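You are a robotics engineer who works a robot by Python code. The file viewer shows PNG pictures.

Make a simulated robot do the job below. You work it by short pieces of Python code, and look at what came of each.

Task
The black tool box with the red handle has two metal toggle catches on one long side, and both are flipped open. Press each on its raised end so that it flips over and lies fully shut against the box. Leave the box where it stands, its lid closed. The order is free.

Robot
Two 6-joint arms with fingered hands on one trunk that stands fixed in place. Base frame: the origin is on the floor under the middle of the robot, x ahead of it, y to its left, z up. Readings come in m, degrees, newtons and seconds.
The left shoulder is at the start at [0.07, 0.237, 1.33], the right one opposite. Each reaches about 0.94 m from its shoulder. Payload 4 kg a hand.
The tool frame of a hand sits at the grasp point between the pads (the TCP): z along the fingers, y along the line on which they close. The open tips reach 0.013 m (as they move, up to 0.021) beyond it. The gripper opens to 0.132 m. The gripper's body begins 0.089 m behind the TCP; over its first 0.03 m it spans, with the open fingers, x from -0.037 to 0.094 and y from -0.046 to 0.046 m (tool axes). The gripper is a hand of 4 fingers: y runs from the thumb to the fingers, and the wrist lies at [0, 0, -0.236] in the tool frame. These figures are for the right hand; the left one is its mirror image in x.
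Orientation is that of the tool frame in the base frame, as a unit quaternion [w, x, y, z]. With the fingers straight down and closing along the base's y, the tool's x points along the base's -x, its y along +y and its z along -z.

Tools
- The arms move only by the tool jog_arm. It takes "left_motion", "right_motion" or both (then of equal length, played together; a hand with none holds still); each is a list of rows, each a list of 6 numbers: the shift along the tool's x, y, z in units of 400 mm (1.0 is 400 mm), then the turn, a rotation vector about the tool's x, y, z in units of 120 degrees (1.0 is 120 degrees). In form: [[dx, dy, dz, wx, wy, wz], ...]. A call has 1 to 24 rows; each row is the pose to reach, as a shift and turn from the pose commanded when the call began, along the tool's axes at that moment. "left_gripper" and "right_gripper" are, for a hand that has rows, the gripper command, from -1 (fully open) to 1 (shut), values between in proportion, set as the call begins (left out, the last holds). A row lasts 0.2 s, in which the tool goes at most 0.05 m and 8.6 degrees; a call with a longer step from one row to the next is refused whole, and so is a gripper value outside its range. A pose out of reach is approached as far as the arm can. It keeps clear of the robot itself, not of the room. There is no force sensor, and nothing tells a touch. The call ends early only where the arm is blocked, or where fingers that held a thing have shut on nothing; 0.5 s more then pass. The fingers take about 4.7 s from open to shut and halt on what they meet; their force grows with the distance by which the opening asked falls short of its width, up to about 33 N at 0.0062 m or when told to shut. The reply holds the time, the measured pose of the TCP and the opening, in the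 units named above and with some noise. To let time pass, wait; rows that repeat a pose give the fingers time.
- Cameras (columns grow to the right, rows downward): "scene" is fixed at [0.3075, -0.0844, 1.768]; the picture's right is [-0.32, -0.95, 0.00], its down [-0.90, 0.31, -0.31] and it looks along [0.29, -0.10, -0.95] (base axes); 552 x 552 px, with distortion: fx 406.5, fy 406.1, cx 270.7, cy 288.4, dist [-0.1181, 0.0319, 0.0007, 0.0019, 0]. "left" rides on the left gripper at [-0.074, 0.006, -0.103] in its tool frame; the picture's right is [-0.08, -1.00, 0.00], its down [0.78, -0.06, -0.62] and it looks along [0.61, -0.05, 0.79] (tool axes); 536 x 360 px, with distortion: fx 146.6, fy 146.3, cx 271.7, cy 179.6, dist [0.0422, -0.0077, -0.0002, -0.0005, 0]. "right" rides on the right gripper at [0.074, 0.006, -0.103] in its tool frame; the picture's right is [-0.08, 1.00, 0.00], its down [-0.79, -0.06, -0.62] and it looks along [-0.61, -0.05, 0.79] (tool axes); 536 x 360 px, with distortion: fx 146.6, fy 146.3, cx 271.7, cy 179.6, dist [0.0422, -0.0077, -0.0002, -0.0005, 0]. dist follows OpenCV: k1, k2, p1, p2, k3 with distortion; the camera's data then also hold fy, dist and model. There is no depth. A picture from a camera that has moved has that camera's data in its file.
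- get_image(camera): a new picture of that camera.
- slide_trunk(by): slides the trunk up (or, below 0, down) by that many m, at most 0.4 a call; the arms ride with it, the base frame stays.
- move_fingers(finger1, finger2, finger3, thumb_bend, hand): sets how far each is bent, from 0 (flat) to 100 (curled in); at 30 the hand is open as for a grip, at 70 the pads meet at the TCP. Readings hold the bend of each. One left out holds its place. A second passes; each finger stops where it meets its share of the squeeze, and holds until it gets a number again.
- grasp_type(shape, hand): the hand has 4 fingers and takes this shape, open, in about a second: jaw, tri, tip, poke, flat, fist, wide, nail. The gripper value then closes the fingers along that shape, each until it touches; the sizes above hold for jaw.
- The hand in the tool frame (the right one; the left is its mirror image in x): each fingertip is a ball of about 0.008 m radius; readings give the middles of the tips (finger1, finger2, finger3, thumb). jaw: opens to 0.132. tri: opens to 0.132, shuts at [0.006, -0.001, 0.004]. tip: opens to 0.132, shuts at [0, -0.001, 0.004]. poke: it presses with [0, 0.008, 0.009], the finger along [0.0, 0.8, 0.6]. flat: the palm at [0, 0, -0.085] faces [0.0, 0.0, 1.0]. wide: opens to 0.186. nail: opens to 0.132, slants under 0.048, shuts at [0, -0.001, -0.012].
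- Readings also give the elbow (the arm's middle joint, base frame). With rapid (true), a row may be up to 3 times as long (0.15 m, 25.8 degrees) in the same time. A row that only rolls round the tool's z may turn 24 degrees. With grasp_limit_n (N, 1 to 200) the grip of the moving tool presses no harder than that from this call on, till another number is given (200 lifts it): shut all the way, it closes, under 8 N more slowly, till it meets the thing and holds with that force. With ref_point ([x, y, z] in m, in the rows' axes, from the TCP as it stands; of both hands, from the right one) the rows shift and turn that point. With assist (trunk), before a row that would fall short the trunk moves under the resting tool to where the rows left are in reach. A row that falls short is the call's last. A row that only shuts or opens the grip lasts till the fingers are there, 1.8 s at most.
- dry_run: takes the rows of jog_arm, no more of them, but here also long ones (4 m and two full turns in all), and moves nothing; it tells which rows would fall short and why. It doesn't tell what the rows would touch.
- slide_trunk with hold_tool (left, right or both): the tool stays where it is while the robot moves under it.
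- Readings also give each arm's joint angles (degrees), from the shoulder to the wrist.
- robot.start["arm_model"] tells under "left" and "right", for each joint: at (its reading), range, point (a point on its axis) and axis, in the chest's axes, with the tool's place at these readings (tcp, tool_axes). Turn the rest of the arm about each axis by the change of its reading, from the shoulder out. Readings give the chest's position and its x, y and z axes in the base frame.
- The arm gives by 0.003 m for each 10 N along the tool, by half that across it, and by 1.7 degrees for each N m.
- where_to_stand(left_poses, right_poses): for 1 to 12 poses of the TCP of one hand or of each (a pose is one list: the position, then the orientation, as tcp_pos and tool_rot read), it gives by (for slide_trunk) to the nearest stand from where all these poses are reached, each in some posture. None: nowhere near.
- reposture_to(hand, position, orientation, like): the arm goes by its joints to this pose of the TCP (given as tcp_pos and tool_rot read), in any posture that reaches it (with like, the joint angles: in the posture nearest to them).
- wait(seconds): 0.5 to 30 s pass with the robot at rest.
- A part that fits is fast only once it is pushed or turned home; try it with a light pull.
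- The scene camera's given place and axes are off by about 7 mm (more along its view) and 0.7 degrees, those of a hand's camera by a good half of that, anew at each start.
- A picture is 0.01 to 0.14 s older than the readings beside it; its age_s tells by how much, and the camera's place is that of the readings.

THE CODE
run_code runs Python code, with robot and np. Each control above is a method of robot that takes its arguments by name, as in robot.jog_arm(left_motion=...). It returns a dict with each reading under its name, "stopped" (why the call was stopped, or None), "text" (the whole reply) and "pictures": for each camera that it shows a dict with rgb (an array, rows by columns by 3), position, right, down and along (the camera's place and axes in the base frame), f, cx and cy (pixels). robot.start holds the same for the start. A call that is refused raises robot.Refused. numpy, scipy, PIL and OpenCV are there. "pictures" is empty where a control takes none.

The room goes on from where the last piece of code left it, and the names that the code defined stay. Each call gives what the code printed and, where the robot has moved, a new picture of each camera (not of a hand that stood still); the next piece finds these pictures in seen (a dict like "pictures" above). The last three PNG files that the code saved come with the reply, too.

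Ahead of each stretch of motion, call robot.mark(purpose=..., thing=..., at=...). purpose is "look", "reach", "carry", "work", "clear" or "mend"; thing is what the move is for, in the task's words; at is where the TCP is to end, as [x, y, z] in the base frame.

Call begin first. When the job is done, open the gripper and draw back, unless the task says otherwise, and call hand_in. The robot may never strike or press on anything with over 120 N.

Request:
begin()

```text
The code runs in /workdir/runs/start0.
t: 0.0
left_tcp_pos: [0.699, 0.2368, 0.954]
left_tool_rot: [0.0, -0.001, 1.0, 0.0]
left_opening: 0.1318
left_shape: jaw
left_bend: [30.0, 30.0, 30.0, 30.0]
left_fingertips: [[-0.023, 0.073, 0.0054], [0.0, 0.0738, 0.0052], [0.0243, 0.0745, 0.005], [0.0001, -0.0763, 0.0042]]
left_joint angles: [49.5, 0.0, 0.0, 57.5, 0.0, -107.0, 90.0]
left_elbow: [0.3643, 0.2379, 1.1206]
right_tcp_pos: [0.4168, -0.5371, 0.9554]
right_tool_rot: [0.0, 0.0, 1.0, 0.0]
right_opening: 0.132
right_shape: jaw
right_bend: [30.0, 30.0, 30.0, 30.0]
right_fingertips: [[0.0224, 0.0737, 0.0054], [0.0006, 0.0746, 0.0058], [-0.0229, 0.0738, 0.0052], [0.001, -0.0745, 0.0039]]
right_joint angles: [-15.5, 82.2, 0.0, 104.5, -101.5, 76.9, 104.8]
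right_elbow: [0.0879, -0.5937, 1.2769]
trunk travel left (down, up): [-0.813, 0.127]
chest position: [0.0008, -0.0008, 1.3308]
chest axes: [[1.0, 0.0, -0.0003], [0.0, 1.0, 0.0001], [0.0003, -0.0001, 1.0]]
at 0 s; pictures: scene, right, left
```

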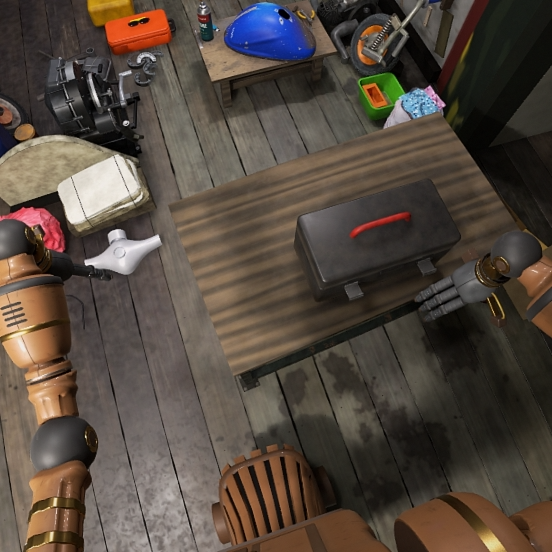

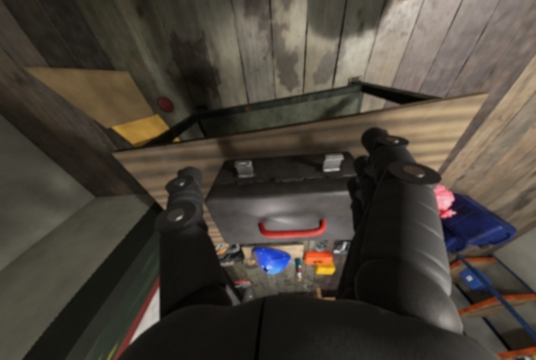

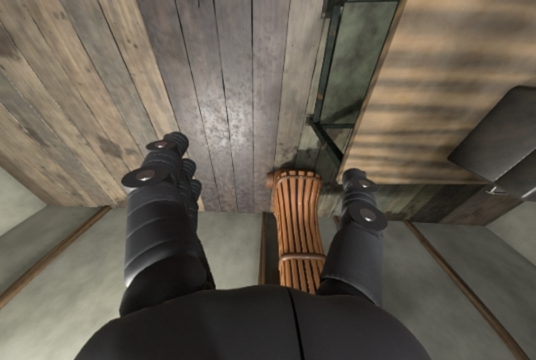

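```python
import cv2, json
from PIL import Image
S=robot.start
print(S.keys())
for k,p in S['pictures'].items():
    print(k,{a:(b if a!='rgb' else b.shape) for a,b in p.items()})
print(S['arm_model'])
def crop(p,box,s,name):
    im=Image.fromarray(np.asarray(p['rgb']).astype(np.uint8)).crop(box)
    im=im.resize((im.width*s,im.height*s),Image.BICUBIC); im.save(name)
P=S['pictures']
crop(P['scene'],(280,160,500,340),5,'a.png')
crop(P['right'],(190,130,380,260),6,'b.png')
crop(P['left'],(426,70,536,220),6,'c.png')
```

```text
dict_keys(['stopped', 'text', 't', 'left_tcp_pos', 'left_tool_rot', 'left_opening', 'left_shape', 'left_bend', 'left_fingertips', 'left_joint angles', 'left_elbow', 'right_tcp_pos', 'right_tool_rot', 'right_opening', 'right_shape', 'right_bend', 'right_fingertips', 'right_joint angles', 'right_elbow', 'trunk travel left (down, up)', 'chest position', 'chest axes', 'pictures', 'arm_model'])
scene {'position': array([ 0.3075, -0.0844,  1.768 ]), 'right': array([-0.3212, -0.947 ,  0.    ]), 'down': array([-0.9007,  0.3055, -0.309 ]), 'along': array([ 0.2926, -0.0993, -0.9511]), 'f': 406.5, 'cx': 270.7, 'cy': 288.4, 'fy': 406.1, 'dist': array([-0.1181,  0.0319,  0.0007,  0.0019,  0.    ]), 'model': 'radial', 'age_s': 0.017, 'rgb': (552, 552, 3)}
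right {'position': array([ 0.3432, -0.531 ,  1.0592]), 'right': array([ 7.76e-02,  9.97e-01, -3.00e-04]), 'down': array([ 0.7844, -0.0609,  0.6172]), 'along': array([ 0.6154, -0.0481, -0.7868]), 'f': 146.6, 'cx': 271.7, 'cy': 179.6, 'fy': 146.3, 'dist': array([ 0.0422, -0.0077, -0.0002, -0.0005,  0.    ]), 'model': 'radial', 'age_s': 0.043, 'rgb': (360, 536, 3)}
left {'position': array([0.7725, 0.2422, 1.0579]), 'right': array([ 7.810e-02, -9.969e-01,  5.000e-04]), 'down': array([-0.7847, -0.0612,  0.6167]), 'along': array([-0.6149, -0.0486, -0.7871]), 'f': 146.6, 'cx': 271.7, 'cy': 179.6, 'fy': 146.3, 'dist': array([ 0.0422, -0.0077, -0.0002, -0.0005,  0.    ]), 'model': 'radial', 'age_s': 0.05, 'rgb': (360, 536, 3)}
{'left': {'at': [49.5, 0.0, 0.0, 57.52, 0.0, -107.02, 90.0], 'range': [[-66.0, 170.0], [-23.0, 147.0], [0.0, 0.0], [2.0, 144.0], [-164.0, 164.0], [-115.0, 115.0], [-172.0, 172.0]], 'point': [[0.0696, 0.1639, 0.0003], [0.0696, 0.2368, 0.0003], [0.1514, 0.2368, -0.0695], [0.3625, 0.2368, -0.2086], [0.4761, 0.2368, -0.2065], [0.6982, 0.2368, -0.1384], [0.6983, 0.2368, -0.1934]], 'axis': [[0.0, -1.0, 0.0001], [0.6492, 0.0001, 0.7606], [0.0, 0.0, 0.0], [0.0, -1.0, 0.0001], [-0.9561, 0.0, -0.293], [0.0, -1.0, 0.0], [-0.0004, 0.0, 1.0]], 'slides': [False, False, False, False, False, False, False], 'tcp': [0.6983, 0.2368, -0.3748], 'tool_axes': [[-1.0, 0.0, -0.0004], [0.0, 1.0, 0.0], [0.0004, 0.0, -1.0]]}, 'right': {'at': [-15.51, 82.18, 0.0, 104.51, -101.47, 76.95, 104.76], 'range': [[-66.0, 170.0], [-23.0, 147.0], [0.0, 0.0], [2.0, 144.0], [-164.0, 164.0], [-115.0, 115.0], [-172.0, 172.0]], 'point': [[0.0696, -0.1637, 0.0003], [0.0696, -0.2366, 0.0003], [0.0657, -0.3431, -0.0138], [0.0867, -0.5917, -0.055], [0.1961, -0.5945, -0.0858], [0.4149, -0.5369, -0.1382],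 [0.4149, -0.5369, -0.1932]], 'axis': [[0.0, -1.0, 0.0001], [-0.9637, 0.0, 0.267], [0.0, 0.0, 0.0], [0.2646, -0.1361, 0.9547], [0.9421, 0.2482, -0.2257], [-0.2547, 0.967, 0.0001], [0.0001, 0.0001, -1.0]], 'slides': [False, False, False, False, False, False, False], 'tcp': [0.415, -0.5369, -0.3745], 'tool_axes': [[-1.0, 0.0001, -0.0001], [0.0001, 1.0, 0.0001], [0.0001, 0.0001, -1.0]]}}
at 0 s; pictures: a.png, b.png, c.png
```

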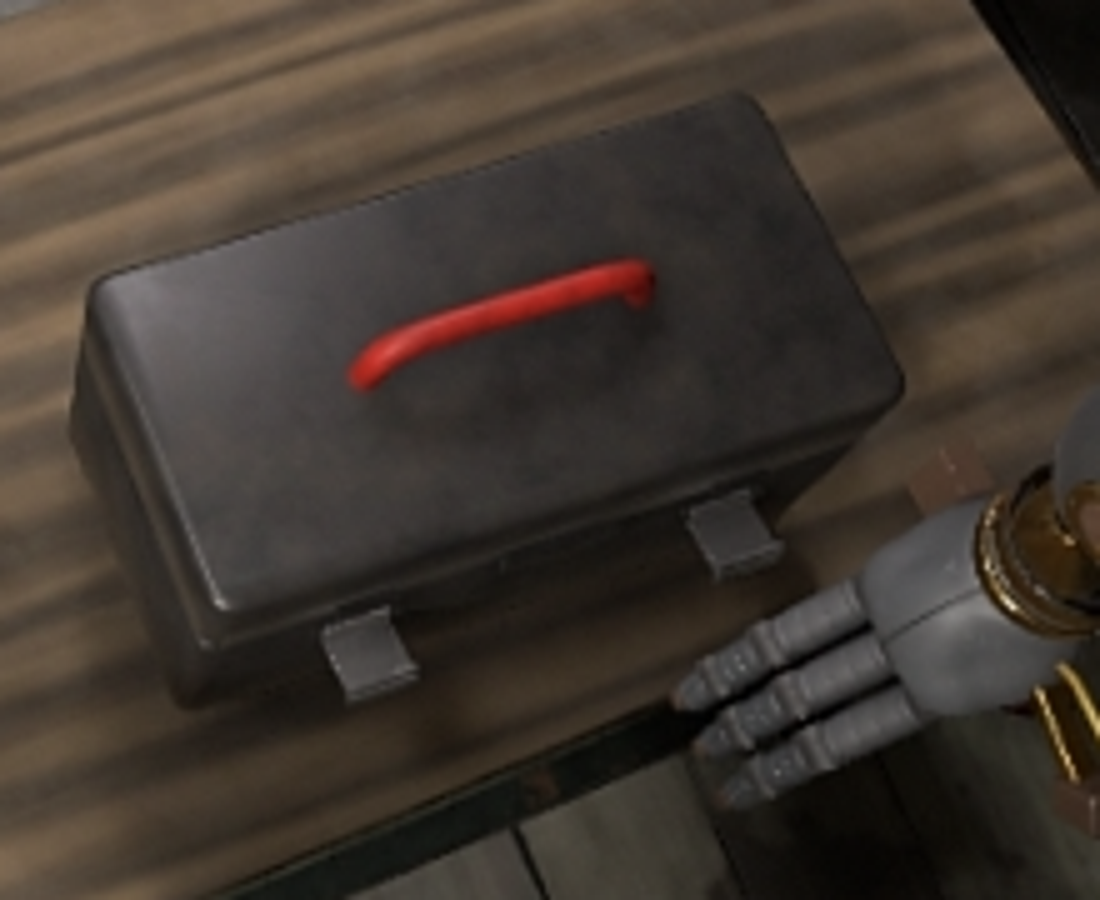

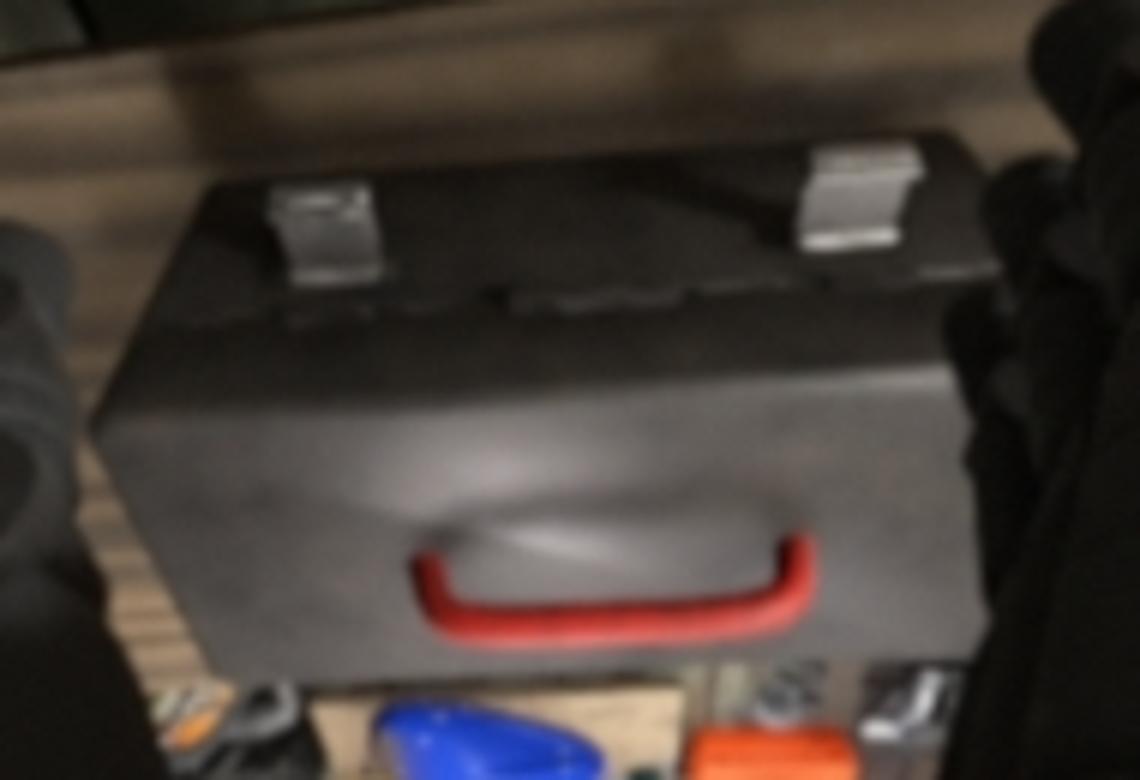

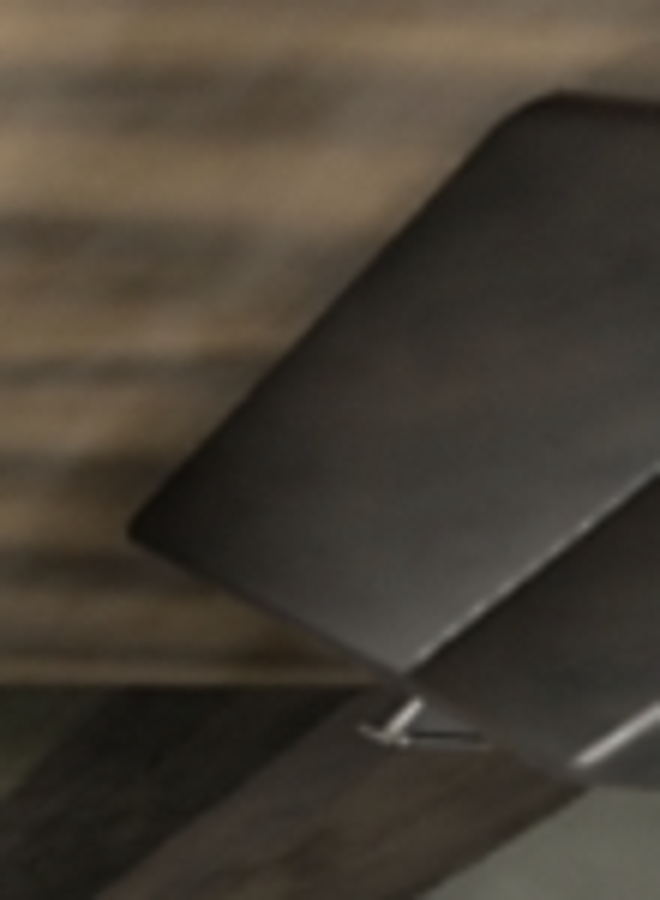

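```python
from scipy.spatial.transform import Rotation as Rot
def K(p): return np.array([[p['f'],0,p['cx']],[0,p['fy'],p['cy']],[0,0,1]])
def Rc(p): return np.array([p['right'],p['down'],p['along']]).T
def ray(p,uv):
    n=cv2.undistortPointsIter(np.array([[uv]],float),K(p),np.array(p['dist']),None,None,(3,100,1e-9))[0,0]
    d=Rc(p)@np.array([n[0],n[1],1]); return np.array(p['position']),d/np.linalg.norm(d)
def proj(p,X):
    X=np.atleast_2d(np.array(X,float)); c=(X-p['position'])@Rc(p)
    return cv2.projectPoints(c,np.zeros(3),np.zeros(3),K(p),np.array(p['dist']))[0][:,0]
def tri(*obs):
    A=np.zeros((3,3));b=np.zeros(3);rs=[]
    for p,uv in obs:
        o,d=ray(p,uv);M=np.eye(3)-np.outer(d,d);A+=M;b+=M@o;rs.append((o,M))
    X=np.linalg.solve(A,b); return X.round(4),[round(float(np.linalg.norm(M@(X-o))),4) for o,M in rs]
def onz(p,uv,z):
    o,d=ray(p,uv); return (o+d*(z-o[2])/d[2]).round(4)
def avg(cam,n=8):
    ps=[]
    for i in range(n):
        r=robot.get_image(camera=cam); ps.append(r['pictures'][cam])
    p=dict(ps[0]); p['rgb']=np.mean([np.asarray(q['rgb'],float) for q in ps],0)
    for k in('position','right','down','along'): p[k]=np.mean([q[k] for q in ps],0)
    return p
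def crop(p,box,s,name,gamma=1.0,pts=None,grid=0):
    a=255*(np.asarray(p['rgb'],float)/255)**gamma
    a=a[box[1]:box[3],box[0]:box[2]].astype(np.float32)
    a=np.clip(cv2.resize(a,None,fx=s,fy=s,interpolation=cv2.INTER_CUBIC),0,255).astype(np.uint8).copy()
    if grid:
        for x in range(-(-box[0]//grid)*grid,box[2],grid):
            X=int((x-box[0]+.5)*s); cv2.line(a,(X,0),(X,8),(0,255,0),1); cv2.putText(a,str(x),(X-12,20),0,.4,(0,255,0),1)
        for y in range(-(-box[1]//grid)*grid,box[3],grid):
            Y=int((y-box[1]+.5)*s); cv2.line(a,(0,Y),(8,Y),(0,255,0),1); cv2.putText(a,str(y),(10,Y+4),0,.4,(0,255,0),1)
    if pts is not None:
        for u,v in proj(p,pts): cv2.circle(a,(int((u-box[0]+.5)*s),int((v-box[1]+.5)*s)),3,(0,255,255),-1)
    Image.fromarray(a).save(name)
A0={c:avg(c) for c in('scene','right','left')}
sc=lambda x,y:(A0['scene'],(280+x/5-.5,160+y/5-.5))
ri=lambda x,y:(A0['right'],(190+x/6-.5,130+y/6-.5))
le=lambda x,y:(A0['left'],(426+x/6-.5,70+y/6-.5))
print('L catch root left',tri(sc(322,628),ri(900,243)))
print('L catch root right',tri(sc(387,607),ri(803,248)))
print('L catch tip left',tri(sc(348,698),ri(922,160)))
print('L catch tip right',tri(sc(418,675),ri(815,165)))
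print('R catch root left',tri(sc(688,510),ri(383,280)))
print('R catch root right',tri(sc(749,490),ri(292,283)))
print('R catch tip left',tri(sc(718,577),ri(372,195)))
print('R catch tip right',tri(sc(783,552),ri(272,198)))
print('handle L foot',tri(sc(362,382),ri(797,540)))
print('handle R foot',tri(sc(638,298),ri(428,558)))
print('box bottom L',tri(sc(180,708),ri(950,132),le(128,535)))
print('box top R',tri(sc(903,385),ri(95,430)))
print('L catch tip w/ left',tri(sc(348,698),ri(922,160),le(385,738)))
print('table corner',tri((A0['scene'],(234,375)),(A0['right'],(487,93)),(A0['left'],(335,184))))
crop(A0['scene'],(330,245,450,310),10,'a.png',0.7,grid=10)
crop(A0['right'],(220,140,360,200),9,'b.png',0.7,grid=10)
crop(A0['left'],(470,165,530,210),18,'c.png',0.7,grid=10)
```

```text
L catch root left (array([ 0.5669, -0.3769,  0.7508]), [0.0, 0.0])
L catch root right (array([ 0.5679, -0.4156,  0.7479]), [0.0005, 0.0005])
L catch tip left (array([ 0.5274, -0.376 ,  0.7499]), [0.0006, 0.0006])
L catch tip right (array([ 0.5274, -0.4165,  0.748 ]), [0.0005, 0.0005])
R catch root left (array([ 0.5663, -0.5948,  0.7525]), [0.0021, 0.0021])
R catch root right (array([ 0.5668, -0.6348,  0.7497]), [0.0026, 0.0026])
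R catch tip left (array([ 0.5257, -0.594 ,  0.7499]), [0.0011, 0.0011])
R catch tip right (array([ 0.5279, -0.6372,  0.7445]), [0.0004, 0.0004])
handle L foot (array([ 0.6654, -0.4258,  0.8249]), [0.0006, 0.0006])
handle R foot (array([ 0.664 , -0.5835,  0.8266]), [0.001, 0.001])
box bottom L (array([ 0.5751, -0.3131,  0.6472]), [0.0022, 0.0013, 0.0021])
box top R (array([ 0.5734, -0.6967,  0.8281]), [0.0013, 0.0013])
L catch tip w/ left (array([ 0.5293, -0.3762,  0.7474]), [0.0019, 0.0011, 0.002])
table corner (array([ 0.4473, -0.0221,  0.6402]), [0.005, 0.0009, 0.0057])
at 0 s; pictures: a.png, b.png, c.png
```

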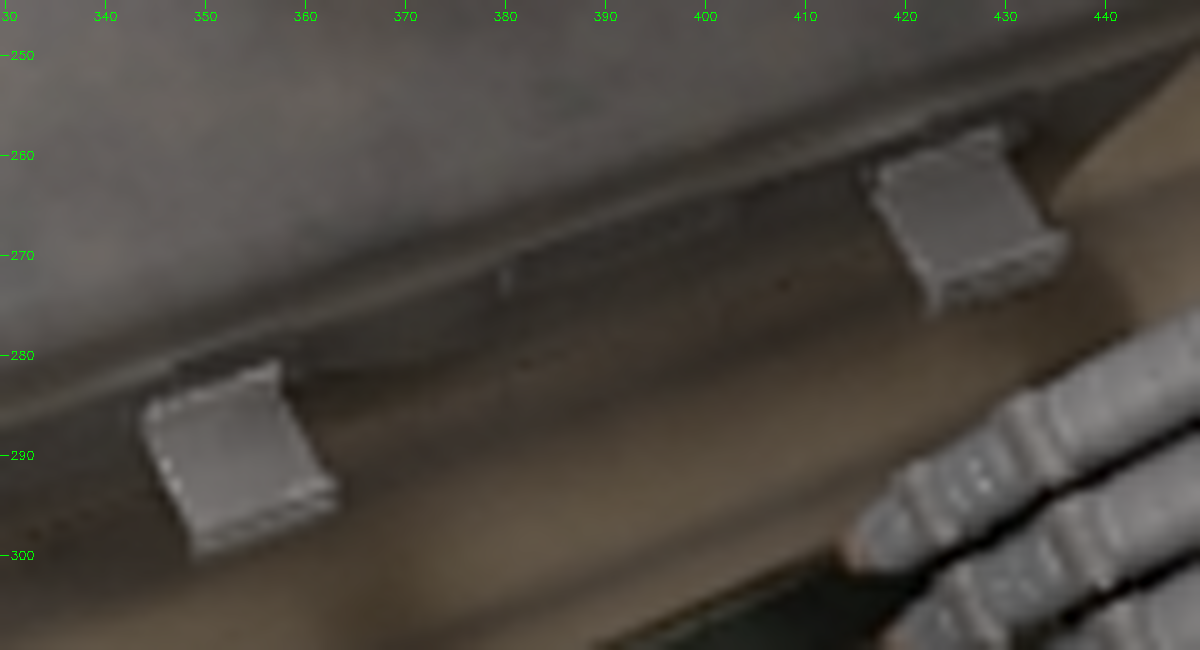

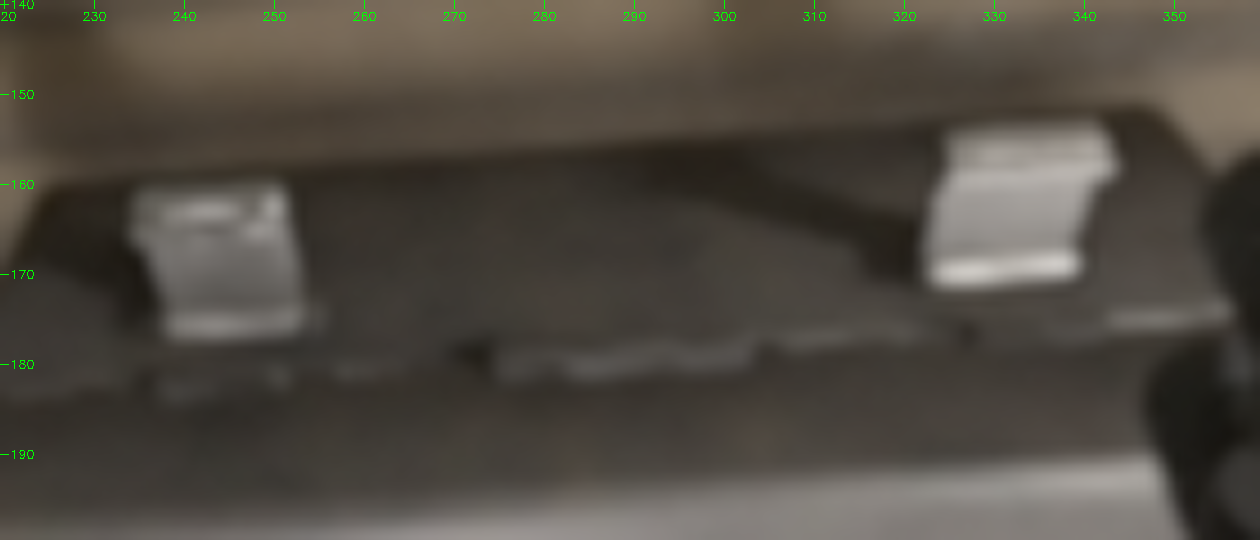

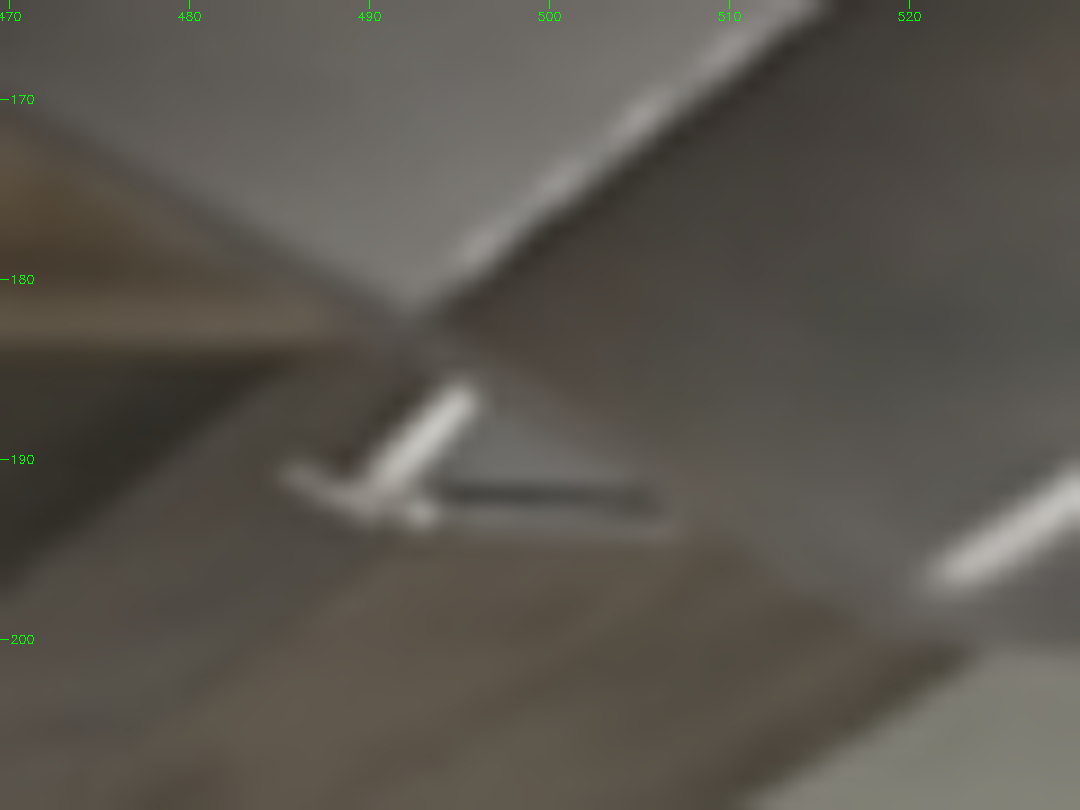

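```python
def onx(p,uv,x):
    o,d=ray(p,uv); return (o+d*(x-o[0])/d[0]).round(4)
def ony(p,uv,y):
    o,d=ray(p,uv); return (o+d*(y-o[1])/d[1]).round(4)
R0=A0['right'];L0=A0['left'];S0=A0['scene']
for n,uv,x in[('seam',(350,175),.573),('seam',(315,177),.573),('seam',(260,181),.573),('keeperR',(244,182.5),.568),('keeperR2',(244,184),.573),('keeperL',(335,177),.57),('lip',(288,180),.568),('hingeL',(331,169.3),.567),('hingeR',(245,175.7),.567),('bottom',(285,156),.575)]:
    print(n,onx(R0,uv,x))
for uv in[(495.3,186.3),(490,192),(485.3,190.6),(493.5,193.2)]: print(uv,ony(L0,uv,-.376))
for uv in[(493,182),(521,198),(447,159)]: print(uv,ony(L0,uv,-.315))
A1={c:avg(c,24) for c in('scene','right')}
def enh(p,box,s,name,lo,hi,**k):
    q=dict(p); q['rgb']=np.clip((p['rgb']-lo)/(hi-lo),0,1)*255; crop(q,box,s,name,grid=10,**k)
enh(A1['right'],(220,145,360,200),9,'a.png',15,80)
enh(A1['scene'],(310,240,460,310),8,'b.png',15,90)
```

```text
seam [ 0.573  -0.3562  0.7661]
seam [ 0.573  -0.4403  0.7656]
seam [ 0.573  -0.5788  0.7682]
keeperR [ 0.568  -0.6176  0.7767]
keeperR2 [ 0.573  -0.6186  0.7764]
keeperL [ 0.57   -0.3951  0.7742]
lip [ 0.568  -0.5085  0.7773]
hingeL [ 0.567  -0.396   0.7453]
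hingeR [ 0.567  -0.6188  0.7495]
bottom [ 0.575  -0.5067  0.6451]
(495.3, 186.3) [ 0.5509 -0.376   0.7441]
(490, 192) [ 0.5329 -0.376   0.7472]
(485.3, 190.6) [ 0.53   -0.376   0.7383]
(493.5, 193.2) [ 0.5347 -0.376   0.7538]
(493, 182) [ 0.5785 -0.315   0.7655]
(521, 198) [ 0.5771 -0.315   0.8191]
(447, 159) [ 0.5754 -0.315   0.6491]
at 0 s; pictures: a.png, b.png
```

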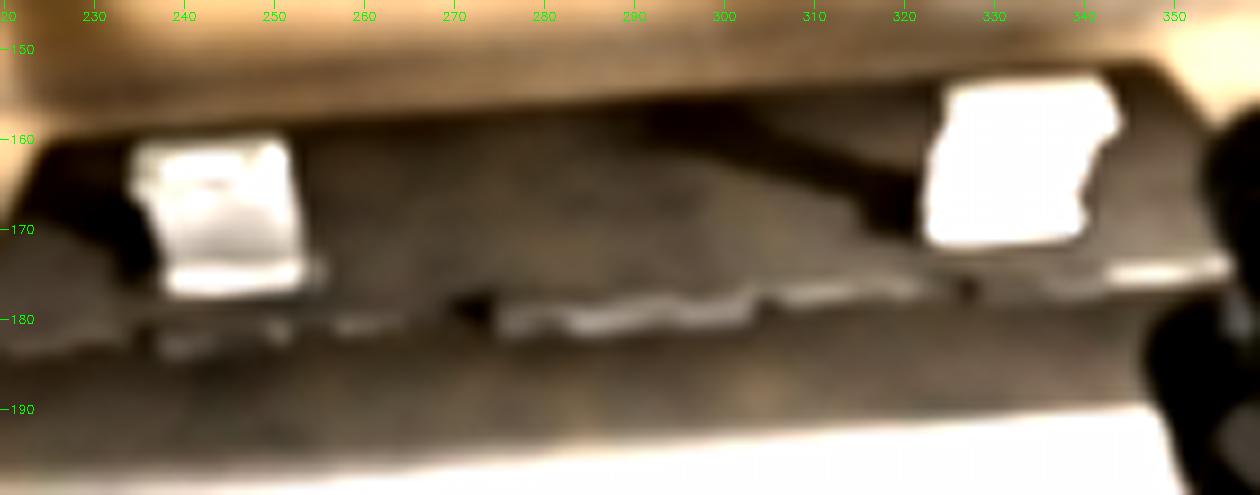

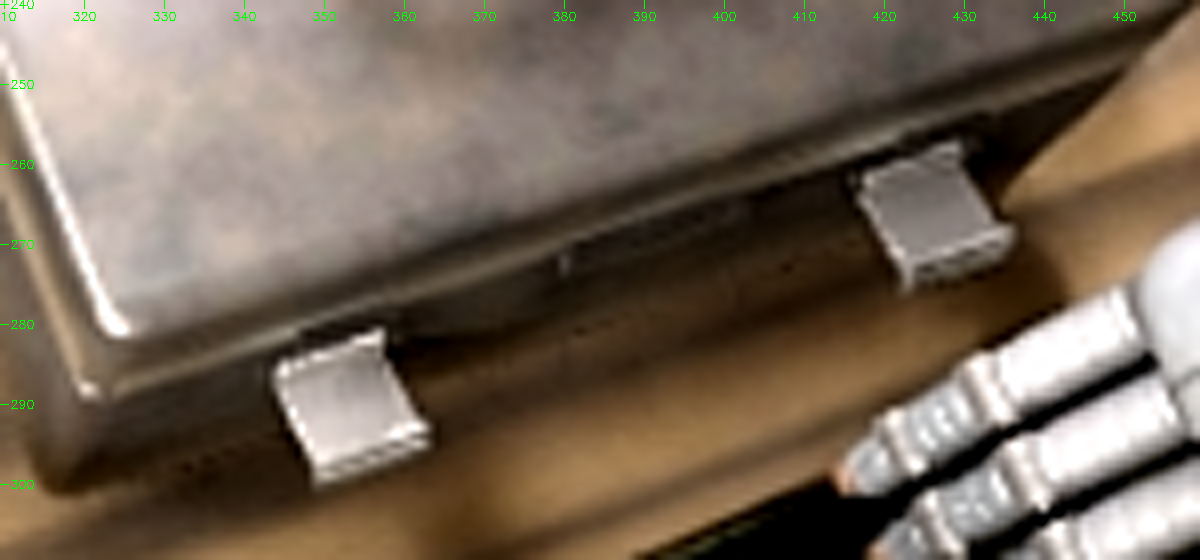

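```python
robot.mark(purpose="reach",thing="right toggle catch of the tool box",at=[0.49,-0.616,0.73])
r=robot.grasp_type(shape='poke',hand='right')
print(r['text'])
B={c:avg(c,6) for c in('scene','right','left')}
crop(B['scene'],(400,220,552,350),7,'a.png',0.7,grid=10)
crop(B['right'],(0,0,536,360),2,'b.png',0.6)
```

```text
t: 1.6
left_tcp_pos: [0.699, 0.2368, 0.954]
left_tool_rot: [0.0, -0.001, 1.0, 0.0]
left_opening: 0.1318
left_shape: jaw
left_bend: [30.0, 30.0, 30.0, 30.0]
left_fingertips: [[-0.023, 0.073, 0.0054], [0.0, 0.0738, 0.0052], [0.0243, 0.0745, 0.005], [0.0001, -0.0763, 0.0042]]
left_joint angles: [49.5, 0.0, 0.0, 57.5, 0.0, -107.0, 90.0]
left_elbow: [0.3643, 0.2379, 1.1206]
right_tcp_pos: [0.4168, -0.5371, 0.9555]
right_tool_rot: [0.0, 0.0, 1.0, 0.0]
right_opening: 0.0001
right_shape: poke
right_bend: [81.0, 79.0, 81.0, 88.0]
right_fingertips: [[0.0233, 0.0102, -0.0321], [-0.0001, 0.0115, -0.0302], [-0.0222, 0.0099, -0.0324], [0.0002, 0.0007, 0.0027]]
right_joint angles: [-15.5, 82.2, 0.0, 104.5, -101.5, 76.9, 104.8]
right_elbow: [0.0879, -0.5937, 1.2769]
trunk travel left (down, up): [-0.813, 0.127]
chest position: [0.0008, -0.0008, 1.3308]
chest axes: [[1.0, 0.0, -0.0003], [0.0, 1.0, 0.0001], [0.0003, -0.0001, 1.0]]
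at 2 s; pictures: scene, right, a.png, b.png
```

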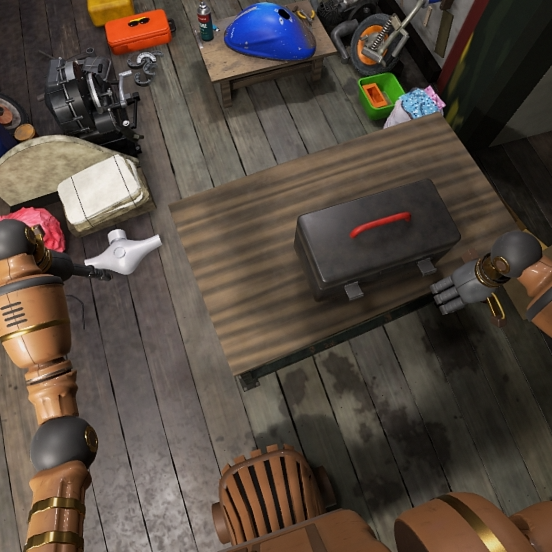

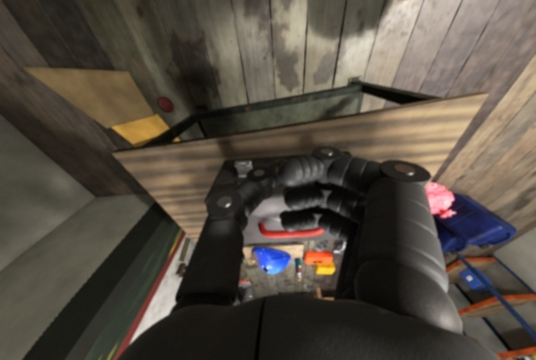

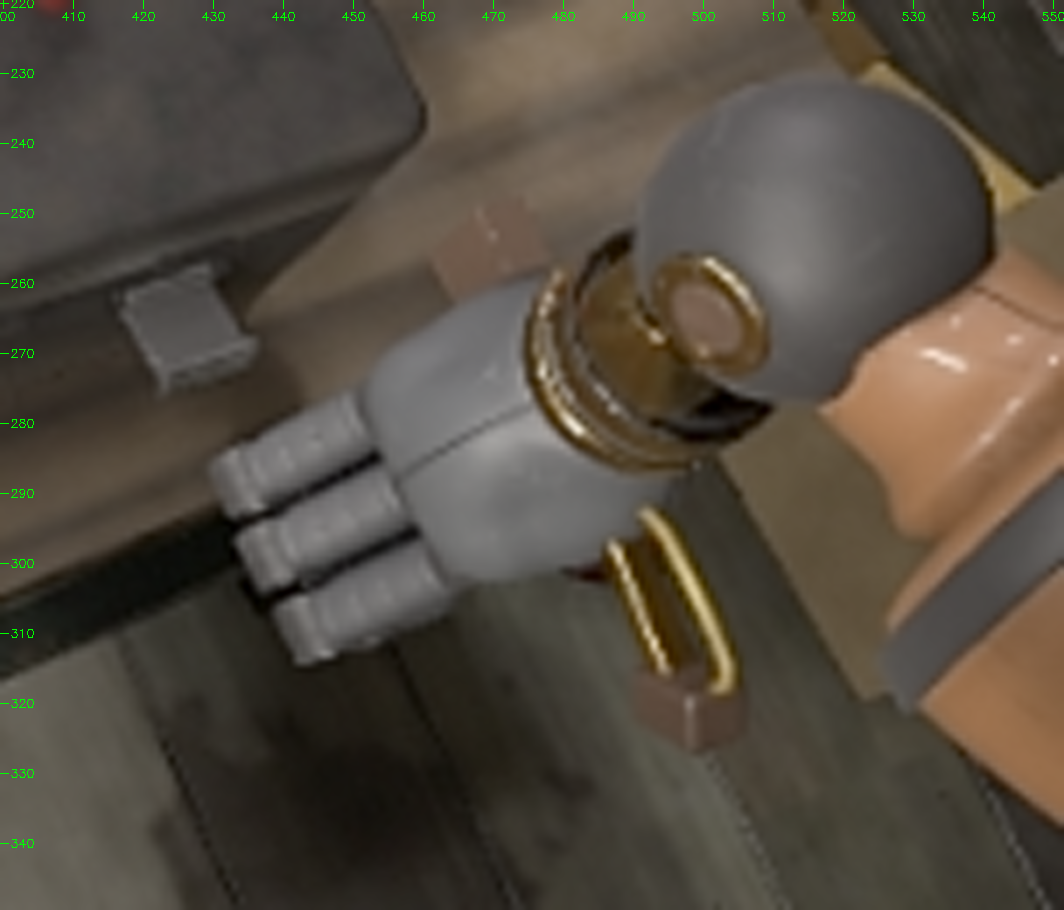

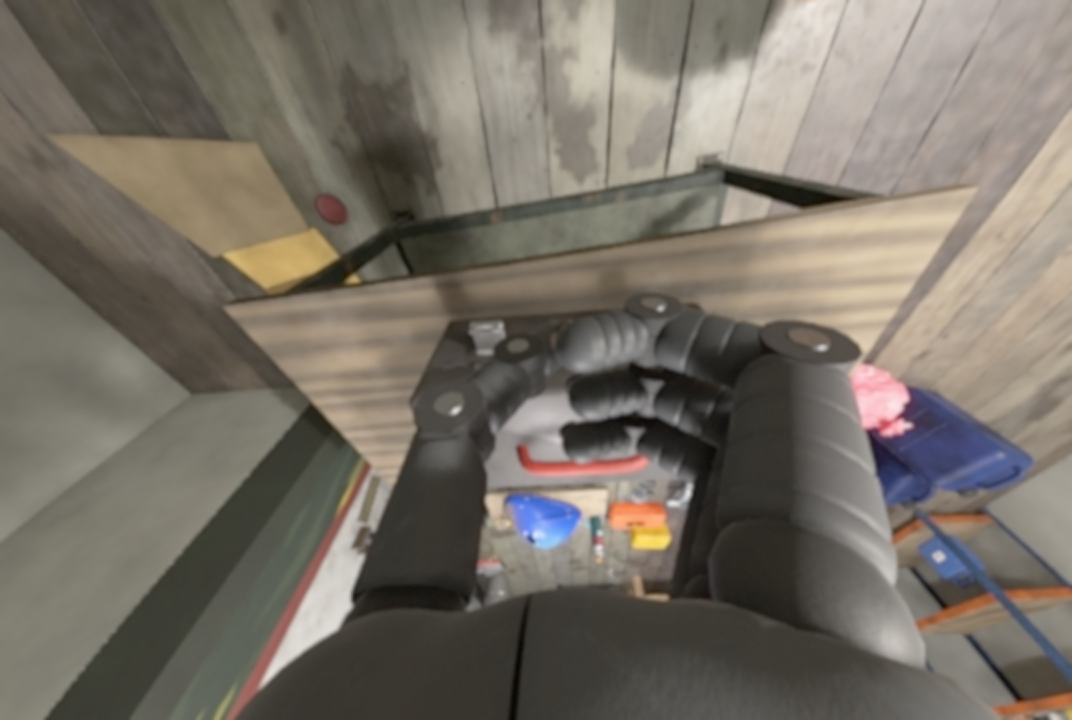

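```python
from scipy.optimize import least_squares
from scipy.spatial.transform import Slerp
def q2R(q): return Rot.from_quat([q[1],q[2],q[3],q[0]])
def R2q(R): q=R.as_quat(); return [float(q[3]),float(q[0]),float(q[1]),float(q[2])]
# hand geometry in the tool frame
Rn=q2R(r['right_tool_rot']); pn=np.array(r['right_tcp_pos'])
def intool(p,uv,x):
    o,d=ray(p,uv); o=Rn.inv().apply(o-pn); d=Rn.inv().apply(d); return (o+d*(x-o[0])/d[0]).round(4)
for n,uv,x in[('thumb dip',(258.5,172.5),.009),('thumb pip',(224,202),.011),('f1 dip',(327,152),.032),('f1 pip',(404,169),.034)]: print(n,intool(B['right'],uv,x))
M=S['arm_model']['right']
def fk(q):
    R=Rot.identity();t=np.zeros(3);pts=[]
    for i in range(7):
        ax=np.array(M['axis'][i]);pt=np.array(M['point'][i]);pts.append(R.apply(pt)+t)
        if np.linalg.norm(ax)<.5: continue
        Ri=Rot.from_rotvec(ax/np.linalg.norm(ax)*np.radians(q[i]-M['at'][i]))
        t=t+R.apply(pt-Ri.apply(pt));R=R*Ri
    return R.apply(M['tcp'])+t,R*Rot.from_matrix(np.array(M['tool_axes']).T),pts
def ik(p,R,q0,cz):
    def f(q):
        a,b,_=fk(q); return np.r_[(a+[0,0,cz]-p)*5,(b*R.inv()).as_rotvec(),1e-5*(q-q0)]
    s=least_squares(f,q0); return s.x,np.linalg.norm(s.fun[:6])
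def ori(pitch,yaw=0):
    a=np.radians(pitch); return Rot.from_euler('z',yaw,degrees=True)*Rot.from_matrix(np.array([[0,1,0],[np.sin(a),0,np.cos(a)],[np.cos(a),0,-np.sin(a)]]).T)
RB=ori(10)
print(robot.where_to_stand(right_poses=[[x,y,z]+R2q(RB) for x,z in[(.49,.72),(.53,.72),(.55,.78)] for y in(-.616,-.396)])['text'])
for dz in(-.1,-.15):
    q=np.array(M['at'],float);p0=pn+[0,0,dz];p1=np.array([.49,-.616,.725]);sl=Slerp([0,1],Rot.concatenate([Rn,RB]))
    print(dz)
    for s in np.linspace(0,1,11):
        q,e=ik(p0+(p1-p0)*s,sl(s),q,1.33+dz); print(round(s,1),q.round(0),round(e,4),(fk(q)[2][3]+[0,0,1.33+dz]).round(2))
    for p in[(.53,-.616,.72),(.55,-.616,.78),(.5,-.5,.74),(.49,-.396,.72),(.53,-.396,.72),(.55,-.396,.78),(.46,-.396,.8)]:
        q,e=ik(np.array(p),RB,q,1.33+dz); print(p,q.round(0),round(e,4),(fk(q)[2][3]+[0,0,1.33+dz]).round(2))
```

```text
thumb dip [ 0.009  -0.0092 -0.0113]
thumb pip [ 0.011  -0.0274 -0.0427]
f1 dip [ 0.032   0.0343 -0.0283]
f1 pip [ 0.034   0.0586 -0.0515]
by: -0.2
-0.1
0.0 [ -14.   80.   -0.  104. -103.   79.  104.] 0.0 [ 0.09 -0.59  1.16]
0.1 [-25.  90.   0. 100. -89.  60. 106.] 0.0393 [ 0.1  -0.6   1.22]
0.2 [-29.  90.   0.  95. -79.  50. 102.] 0.0812 [ 0.1  -0.6   1.22]
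0.3 [-34.  90.  -0.  90. -65.  40.  95.] 0.1039 [ 0.1  -0.6   1.21]
0.4 [-41.  90.  -0.  86. -41.  30.  78.] 0.0974 [ 0.09 -0.6   1.21]
0.5 [-48.  90.   0.  85.  -5.  23.  50.] 0.0531 [ 0.09 -0.6   1.21]
0.6 [-43.  80.   0.  85.  -2.  22.  47.] 0.0 [ 0.05 -0.59  1.16]
0.7 [-34.  68.   0.  80.  -9.  24.  50.] 0.0 [ 0.02 -0.57  1.1 ]
0.8 [-29.  59.   0.  75.  -4.  26.  46.] 0.0 [ 0.01 -0.54  1.05]
0.9 [-23.  51.   0.  70.   3.  29.  40.] 0.0 [ 0.01 -0.52  1.01]
1.0 [-18.  45.   0.  63.  11.  33.  35.] 0.0 [ 0.02 -0.49  0.98]
(0.53, -0.616, 0.72) [-9. 42.  0. 57. -1. 32. 42.] 0.0 [ 0.06 -0.48  0.96]
(0.55, -0.616, 0.78) [-14.  48.   0.  70.   8.  23.  41.] 0.0 [ 0.04 -0.5   0.99]
(0.5, -0.5, 0.74) [-25.  39.   0.  85.  30.  19.   9.] 0.0 [-0.02 -0.46  0.97]
(0.49, -0.396, 0.72) [-26.  25.   0.  92.  29.  14.  -4.] 0.0 [-0.04 -0.39  0.92]
(0.53, -0.396, 0.72) [-20.  24.   0.  88.  20.  11.   3.] 0.0 [-0.01 -0.38  0.91]
(0.55, -0.396, 0.78) [-20.  28.   0.  99.  85.   5. -57.] 0.0 [-0.01 -0.41  0.92]
(0.46, -0.396, 0.8) [-37.  37.   0. 111.  84.  16. -50.] 0.0 [-0.08 -0.45  0.98]
-0.15
0.0 [ -14.   80.   -0.  104. -103.   79.  104.] 0.0 [ 0.09 -0.59  1.11]
0.1 [-24.  90.  -0. 100. -89.  61. 106.] 0.0464 [ 0.1  -0.6   1.17]
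0.2 [-27.  90.  -0.  95. -79.  53. 103.] 0.0981 [ 0.1  -0.6   1.17]
0.3 [-31.  90.  -0.  90. -66.  44.  96.] 0.1349 [ 0.1  -0.6   1.16]
0.4 [-37.  90.  -0.  85. -44.  35.  81.] 0.1483 [ 0.09 -0.6   1.16]
0.5 [-45.  90.  -0.  83. -11.  28.  57.] 0.1294 [ 0.09 -0.6   1.16]
0.6 [-52.  90.   0.  84.  25.  27.  29.] 0.0758 [ 0.09 -0.6   1.16]
0.7 [-52.  86.   0.  86.  44.  27.  15.] 0.0 [ 0.07 -0.59  1.14]
0.8 [-38.  70.   0.  83.  24.  24.  29.] 0.0 [ 0.02 -0.57  1.06]
0.9 [-32.  61.   0.  79.  25.  26.  28.] 0.0 [ 0.   -0.55  1.01]
1.0 [-27.  53.   0.  75.  29.  28.  25.] 0.0 [ 0.   -0.52  0.97]
(0.53, -0.616, 0.72) [-17.  49.   0.  70.  13.  25.  37.] 0.0 [ 0.03 -0.51  0.95]
(0.55, -0.616, 0.78) [-21.  57.   0.  80.  30.  19.  28.] 0.0 [ 0.03 -0.54  0.99]
(0.5, -0.5, 0.74) [-31.  47.   0.  95.  60.  18. -13.] 0.0 [-0.03 -0.5   0.96]
(0.49, -0.396, 0.72) [-30.  31.   0. 103.  66.  11. -36.] 0.0 [-0.06 -0.42  0.9 ]
(0.53, -0.396, 0.72) [-23.  28.   0.  99.  66.   7. -39.] 0.0 [-0.03 -0.41  0.88]
(0.55, -0.396, 0.78) [ -23.   34.    0.  107.  135.   10. -102.] 0.0 [-0.02 -0.44  0.89]
(0.46, -0.396, 0.8) [-42.  47.   0. 120. 105.  24. -64.] 0.0 [-0.07 -0.5   0.98]
at 2 s; pictures: scene
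```

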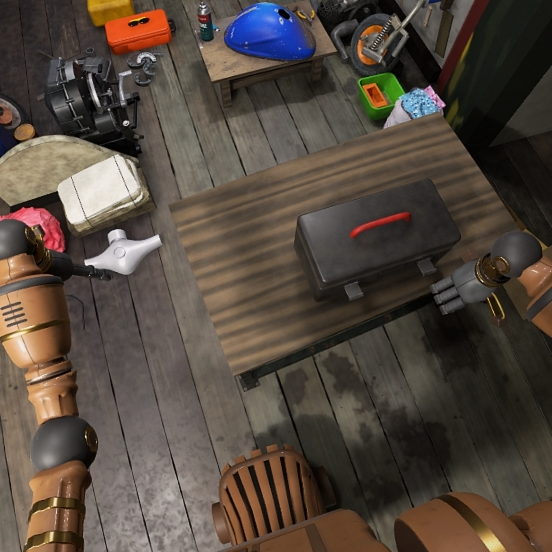

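```python
print(ony(B['scene'],(470,255),-.531),ony(B['scene'],(498,321),-.531))
for dz,pit in((-.05,10),(-.07,10),(-.08,6),(-.1,5)):
    print(dz,pit); q=np.array([-18,45,0,63,11,33,35.])
    for p in[(.48,-.616,.72),(.53,-.616,.72),(.555,-.616,.78),(.5,-.5,.75),(.49,-.396,.72),(.53,-.396,.72),(.555,-.396,.78),(.45,-.41,.78)]:
        q,e=ik(np.array(p),ori(pit),q,1.33+dz); print(p,q.round(0),round(e,4),(fk(q)[2][3]+[0,0,1.33+dz]).round(2),round(np.linalg.norm(fk(q)[2][5]-fk(q)[2][1]),3))
dz=-.08;RB=ori(6)
q0=np.array(M['at'],float);q1,_=ik(np.array([.48,-.616,.722]),RB,np.array([-18,45,0,63,11,33,35.]),1.33+dz)
for s in np.linspace(0,1,11):
    p,R,_=fk(q0+(q1-q0)*s); print((p+[0,0,1.33+dz]).round(3),R.apply([0,0,1]).round(2),round(np.degrees((R*Rn.inv()).magnitude())))
```

```text
[ 0.4613 -0.531   1.0816] [ 0.3306 -0.531   1.0663]
-0.05 10
(0.48, -0.616, 0.72) [-9. 38. -0. 47. -1. 43. 39.] 0.0 [ 0.05 -0.46  1.  ] 0.667
(0.53, -0.616, 0.72) [  1.  36.  -0.  38. -10.  43.  42.] 0.0 [ 0.11 -0.45  0.99] 0.682
(0.555, -0.616, 0.78) [-6. 41. -0. 56. -5. 31. 46.] 0.0 [ 0.07 -0.47  1.01] 0.647
(0.5, -0.5, 0.75) [-20.  34.  -0.  76.  15.  23.  20.] 0.0 [-0.   -0.44  0.99] 0.59
(0.49, -0.396, 0.72) [-21.  21.  -0.  81.  12.  20.  10.] 0.0 [-0.02 -0.36  0.96] 0.575
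(0.53, -0.396, 0.72) [-15.  20.  -0.  76.   6.  19.  15.] 0.0 [ 0.01 -0.36  0.95] 0.589
(0.555, -0.396, 0.78) [-16.  23.  -0.  88.  17.   8.   6.] 0.0 [ 0.01 -0.38  0.96] 0.548
(0.45, -0.41, 0.78) [-33.  30.  -0.  97.  40.  18. -11.] 0.0 [-0.07 -0.41  1.  ] 0.513
-0.07 10
(0.48, -0.616, 0.72) [-14.  41.  -0.  54.   4.  39.  38.] 0.0 [ 0.04 -0.47  0.99] 0.652
(0.53, -0.616, 0.72) [-4. 38. -0. 47. -6. 38. 43.] 0.0 [ 0.08 -0.46  0.98] 0.667
(0.555, -0.616, 0.78) [-9. 44. -0. 62. -2. 27. 45.] 0.0 [ 0.06 -0.48  1.  ] 0.633
(0.5, -0.5, 0.75) [-23.  36.   0.  81.  22.  21.  15.] 0.0 [-0.01 -0.45  0.98] 0.573
(0.49, -0.396, 0.72) [-23.  23.   0.  85.  17.  17.   6.] 0.0 [-0.03 -0.37  0.94] 0.557
(0.53, -0.396, 0.72) [-17.  21.  -0.  81.  10.  15.  12.] 0.0 [ 0.   -0.37  0.93] 0.571
(0.555, -0.396, 0.78) [-18.  25.   0.  92.  33.   6.  -9.] 0.0 [ 0.   -0.39  0.94] 0.531
(0.45, -0.41, 0.78) [-35.  32.   0. 101.  51.  17. -20.] 0.0 [-0.08 -0.43  0.99] 0.495
-0.08 6
(0.48, -0.616, 0.72) [-13.  40.  -0.  52.   6.  43.  35.] 0.0 [ 0.04 -0.47  0.98] 0.656
(0.53, -0.616, 0.72) [-3. 38. -0. 45. -3. 43. 40.] 0.0 [ 0.09 -0.45  0.96] 0.671
(0.555, -0.616, 0.78) [-8. 43.  0. 60.  3. 31. 40.] 0.0 [ 0.06 -0.48  0.99] 0.636
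(0.5, -0.5, 0.75) [-22.  36.   0.  80.  23.  25.  14.] 0.0 [-0.01 -0.45  0.97] 0.578
(0.49, -0.396, 0.72) [-23.  22.  -0.  84.  17.  22.   6.] 0.0 [-0.03 -0.37  0.93] 0.562
(0.53, -0.396, 0.72) [-17.  21.  -0.  80.  11.  20.  10.] 0.0 [ 0.   -0.36  0.92] 0.576
(0.555, -0.396, 0.78) [-18.  25.  -0.  91.  27.  11.  -2.] 0.0 [ 0.   -0.39  0.93] 0.535
(0.45, -0.41, 0.78) [-35.  31.  -0. 100.  44.  21. -14.] 0.0 [-0.08 -0.42  0.98] 0.5
-0.1 5
(0.48, -0.616, 0.72) [-16.  42.   0.  58.  11.  41.  33.] 0.0 [ 0.03 -0.48  0.97] 0.644
(0.53, -0.616, 0.72) [-6. 39.  0. 51.  1. 40. 38.] 0.0 [ 0.07 -0.46  0.95] 0.659
(0.555, -0.616, 0.78) [-11.  45.   0.  65.   8.  30.  38.] 0.0 [ 0.05 -0.49  0.98] 0.625
(0.5, -0.5, 0.75) [-24.  38.   0.  83.  29.  25.  10.] 0.0 [-0.02 -0.46  0.96] 0.565
(0.49, -0.396, 0.72) [-25.  23.  -0.  88.  21.  21.   2.] 0.0 [-0.04 -0.38  0.92] 0.547
(0.53, -0.396, 0.72) [-18.  22.   0.  84.  15.  19.   7.] 0.0 [-0.01 -0.37  0.91] 0.562
(0.555, -0.396, 0.78) [-19.  26.   0.  94.  37.  10. -11.] 0.0 [-0.   -0.39  0.91] 0.522
(0.45, -0.41, 0.78) [-36.  34.   0. 103.  51.  22. -19.] 0.0 [-0.08 -0.44  0.97] 0.485
[ 0.415 -0.537  0.876] [ 0.  0. -1.] 0
[ 0.418 -0.508  0.855] [ 0.03  0.23 -0.97] 14
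[ 0.428 -0.482  0.844] [ 0.1   0.44 -0.89] 27
[ 0.444 -0.465  0.84 ] [ 0.21  0.6  -0.77] 41
[ 0.464 -0.459  0.839] [ 0.35  0.7  -0.62] 53
[ 0.484 -0.465  0.838] [ 0.51  0.72 -0.47] 66
[ 0.501 -0.483  0.833] [ 0.66  0.68 -0.32] 77
[ 0.512 -0.511  0.82 ] [ 0.8   0.57 -0.2 ] 88
[ 0.513 -0.546  0.798] [ 0.91  0.4  -0.12] 99
[ 0.503 -0.582  0.765] [ 0.97  0.21 -0.09] 108
[ 0.48  -0.616  0.722] [ 0.99 -0.   -0.1 ] 117
at 2 s; pictures: none, as the robot has not moved
```

```python
p0=pn+[0,0,dz];p1=np.array([.485,-.616,.724])
Rj=lambda s: fk(q0+(q1-q0)*s)[1]
sl=Slerp([0,1],Rot.concatenate([Rn,RB]))
for w in(1,.5):
    q=q0.copy();print(w)
    for s in np.linspace(0,1,11):
        R=Slerp([0,1],Rot.concatenate([sl(s),Rj(s)]))(w)
        q,e=ik(p0+(p1-p0)*(1-(1-s)**1.4),R,q,1.33+dz); print(round(s,1),q.round(0),round(e,4),(fk(q)[2][3]+[0,0,1.33+dz]).round(2),(fk(q)[2][5]+[0,0,1.33+dz]).round(2))
```

```text
1
0.0 [ -14.   80.   -0.  104. -103.   79.  104.] 0.0 [ 0.09 -0.59  1.18] [ 0.42 -0.54  1.11]
0.1 [-10.  74.  -0.  91. -92.  79.  91.] 0.0 [ 0.08 -0.58  1.15] [ 0.42 -0.6   1.08]
0.2 [ -5.  68.  -0.  78. -83.  81.  79.] 0.0 [ 0.09 -0.57  1.11] [ 0.41 -0.66  1.05]
0.3 [ -0.  62.  -0.  64. -76.  83.  69.] 0.0 [ 0.1  -0.55  1.08] [ 0.39 -0.71  1.  ]
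0.4 [  5.  57.  -0.  50. -68.  86.  60.] 0.0 [ 0.12 -0.54  1.06] [ 0.37 -0.74  0.95]
0.5 [ 11.  52.  -0.  34. -62.  88.  52.] 0.0 [ 0.14 -0.52  1.04] [ 0.34 -0.76  0.89]
0.6 [ 18.  48.  -0.  17. -56.  90.  45.] 0.0 [ 0.17 -0.5   1.03] [ 0.31 -0.75  0.84]
0.7 [ 18.  45.  -0.  10. -46.  88.  42.] 0.0076 [ 0.18 -0.49  1.02] [ 0.28 -0.73  0.8 ]
0.8 [  6.  43.  -0.  24. -27.  75.  45.] 0.0 [ 0.13 -0.48  0.99] [ 0.26 -0.7   0.77]
0.9 [ -5.  41.  -0.  39. -11.  59.  43.] 0.0 [ 0.08 -0.47  0.98] [ 0.25 -0.66  0.75]
1.0 [-13.  40.  -0.  53.   6.  42.  35.] 0.0 [ 0.04 -0.47  0.98] [ 0.25 -0.62  0.75]
0.5
0.0 [ -14.   80.    0.  104. -103.   79.  104.] 0.0 [ 0.09 -0.59  1.18] [ 0.42 -0.54  1.11]
0.1 [-20.  84.   0.  96. -88.  66.  97.] 0.0 [ 0.09 -0.59  1.2 ] [ 0.41 -0.59  1.09]
0.2 [-21.  80.   0.  88. -77.  61.  88.] 0.0 [ 0.08 -0.59  1.18] [ 0.39 -0.63  1.05]
0.3 [-19.  74.   0.  79. -67.  59.  79.] 0.0 [ 0.07 -0.58  1.15] [ 0.37 -0.67  1.02]
0.4 [-17.  68.  -0.  71. -58.  58.  70.] 0.0 [ 0.06 -0.57  1.11] [ 0.35 -0.7   0.97]
0.5 [-15.  62.   0.  63. -48.  58.  63.] 0.0 [ 0.06 -0.55  1.08] [ 0.32 -0.71  0.92]
0.6 [-13.  56.   0.  57. -39.  57.  57.] 0.0 [ 0.06 -0.54  1.05] [ 0.29 -0.71  0.88]
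0.7 [-11.  51.   0.  52. -29.  55.  52.] 0.0 [ 0.06 -0.52  1.03] [ 0.27 -0.7   0.83]
0.8 [-11.  47.   0.  49. -18.  53.  47.] 0.0 [ 0.06 -0.5   1.  ] [ 0.26 -0.68  0.8 ]
0.9 [-11.  43.  -0.  50.  -7.  48.  42.] 0.0 [ 0.05 -0.48  0.99] [ 0.25 -0.65  0.77]
1.0 [-13.  40.  -0.  53.   6.  42.  35.] 0.0 [ 0.04 -0.47  0.98] [ 0.25 -0.62  0.75]
at 2 s; pictures: none, as the robot has not moved
```

```python
def rows_for(poses,cmd):
    p,R=cmd
    return [list(map(float,np.r_[R.inv().apply(np.array(a)-p)/.4,np.degrees((R.inv()*b).as_rotvec())/120])) for a,b in poses]
def show(r):
    print({k:r[k] for k in('stopped','t','right_tcp_pos','right_tool_rot','right_bend','right_fingertips','right_joint angles','chest position')})
def go(poses):
    global CMD
    r=robot.jog_arm(right_motion=rows_for(poses,CMD)); show(r)
    if r['stopped'] is None: CMD=(np.array(poses[-1][0],float),poses[-1][1])
    else: print(r['text']); CMD=(np.array(r['right_tcp_pos']),q2R(r['right_tool_rot']))
    return r
robot.mark(purpose="reach",thing="right toggle catch of the tool box",at=list(map(float,p1)))
r=robot.slide_trunk(by=-0.08); show(r)
CMD=(np.array(r['right_tcp_pos']),q2R(r['right_tool_rot']))
p0=CMD[0]
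poses=[(p0+(p1-p0)*(1-(1-s)**1.4),Slerp([0,1],Rot.concatenate([sl(s),Rj(s)]))(.6)) for s in np.linspace(0,1,18)[1:]]
d=robot.dry_run(right_motion=rows_for(poses,CMD)); print(d)
```

```text
{'stopped': None, 't': 3.1, 'right_tcp_pos': [0.4156, -0.5376, 0.8744], 'right_tool_rot': [0.0, 0.0, 1.0, 0.0], 'right_bend': [81.0, 80.0, 81.0, 35.0], 'right_fingertips': [[0.0238, 0.0116, -0.0319], [0.0, 0.0119, -0.0332], [-0.0231, 0.0114, -0.0334], [-0.0001, 0.0, 0.0033]], 'right_joint angles': [-15.7, 82.4, 0.0, 104.5, -101.3, 76.7, 104.8], 'chest position': [-0.0, 0.0004, 1.2508]}
{'stopped': None, 'text': 'every row is in reach\nright fingertips at the last pose, as now bent (base frame): [[0.453, -0.592, 0.739], [0.453, -0.615, 0.74], [0.453, -0.638, 0.739], [0.488, -0.615, 0.725]]', 'every row is in reach': '', 'right fingertips at the last pose, as now bent (base frame)': [[0.453, -0.592, 0.739], [0.453, -0.615, 0.74], [0.453, -0.638, 0.739], [0.488, -0.615, 0.725]], 'pictures': {}}
at 3 s; pictures: scene, right, left
```

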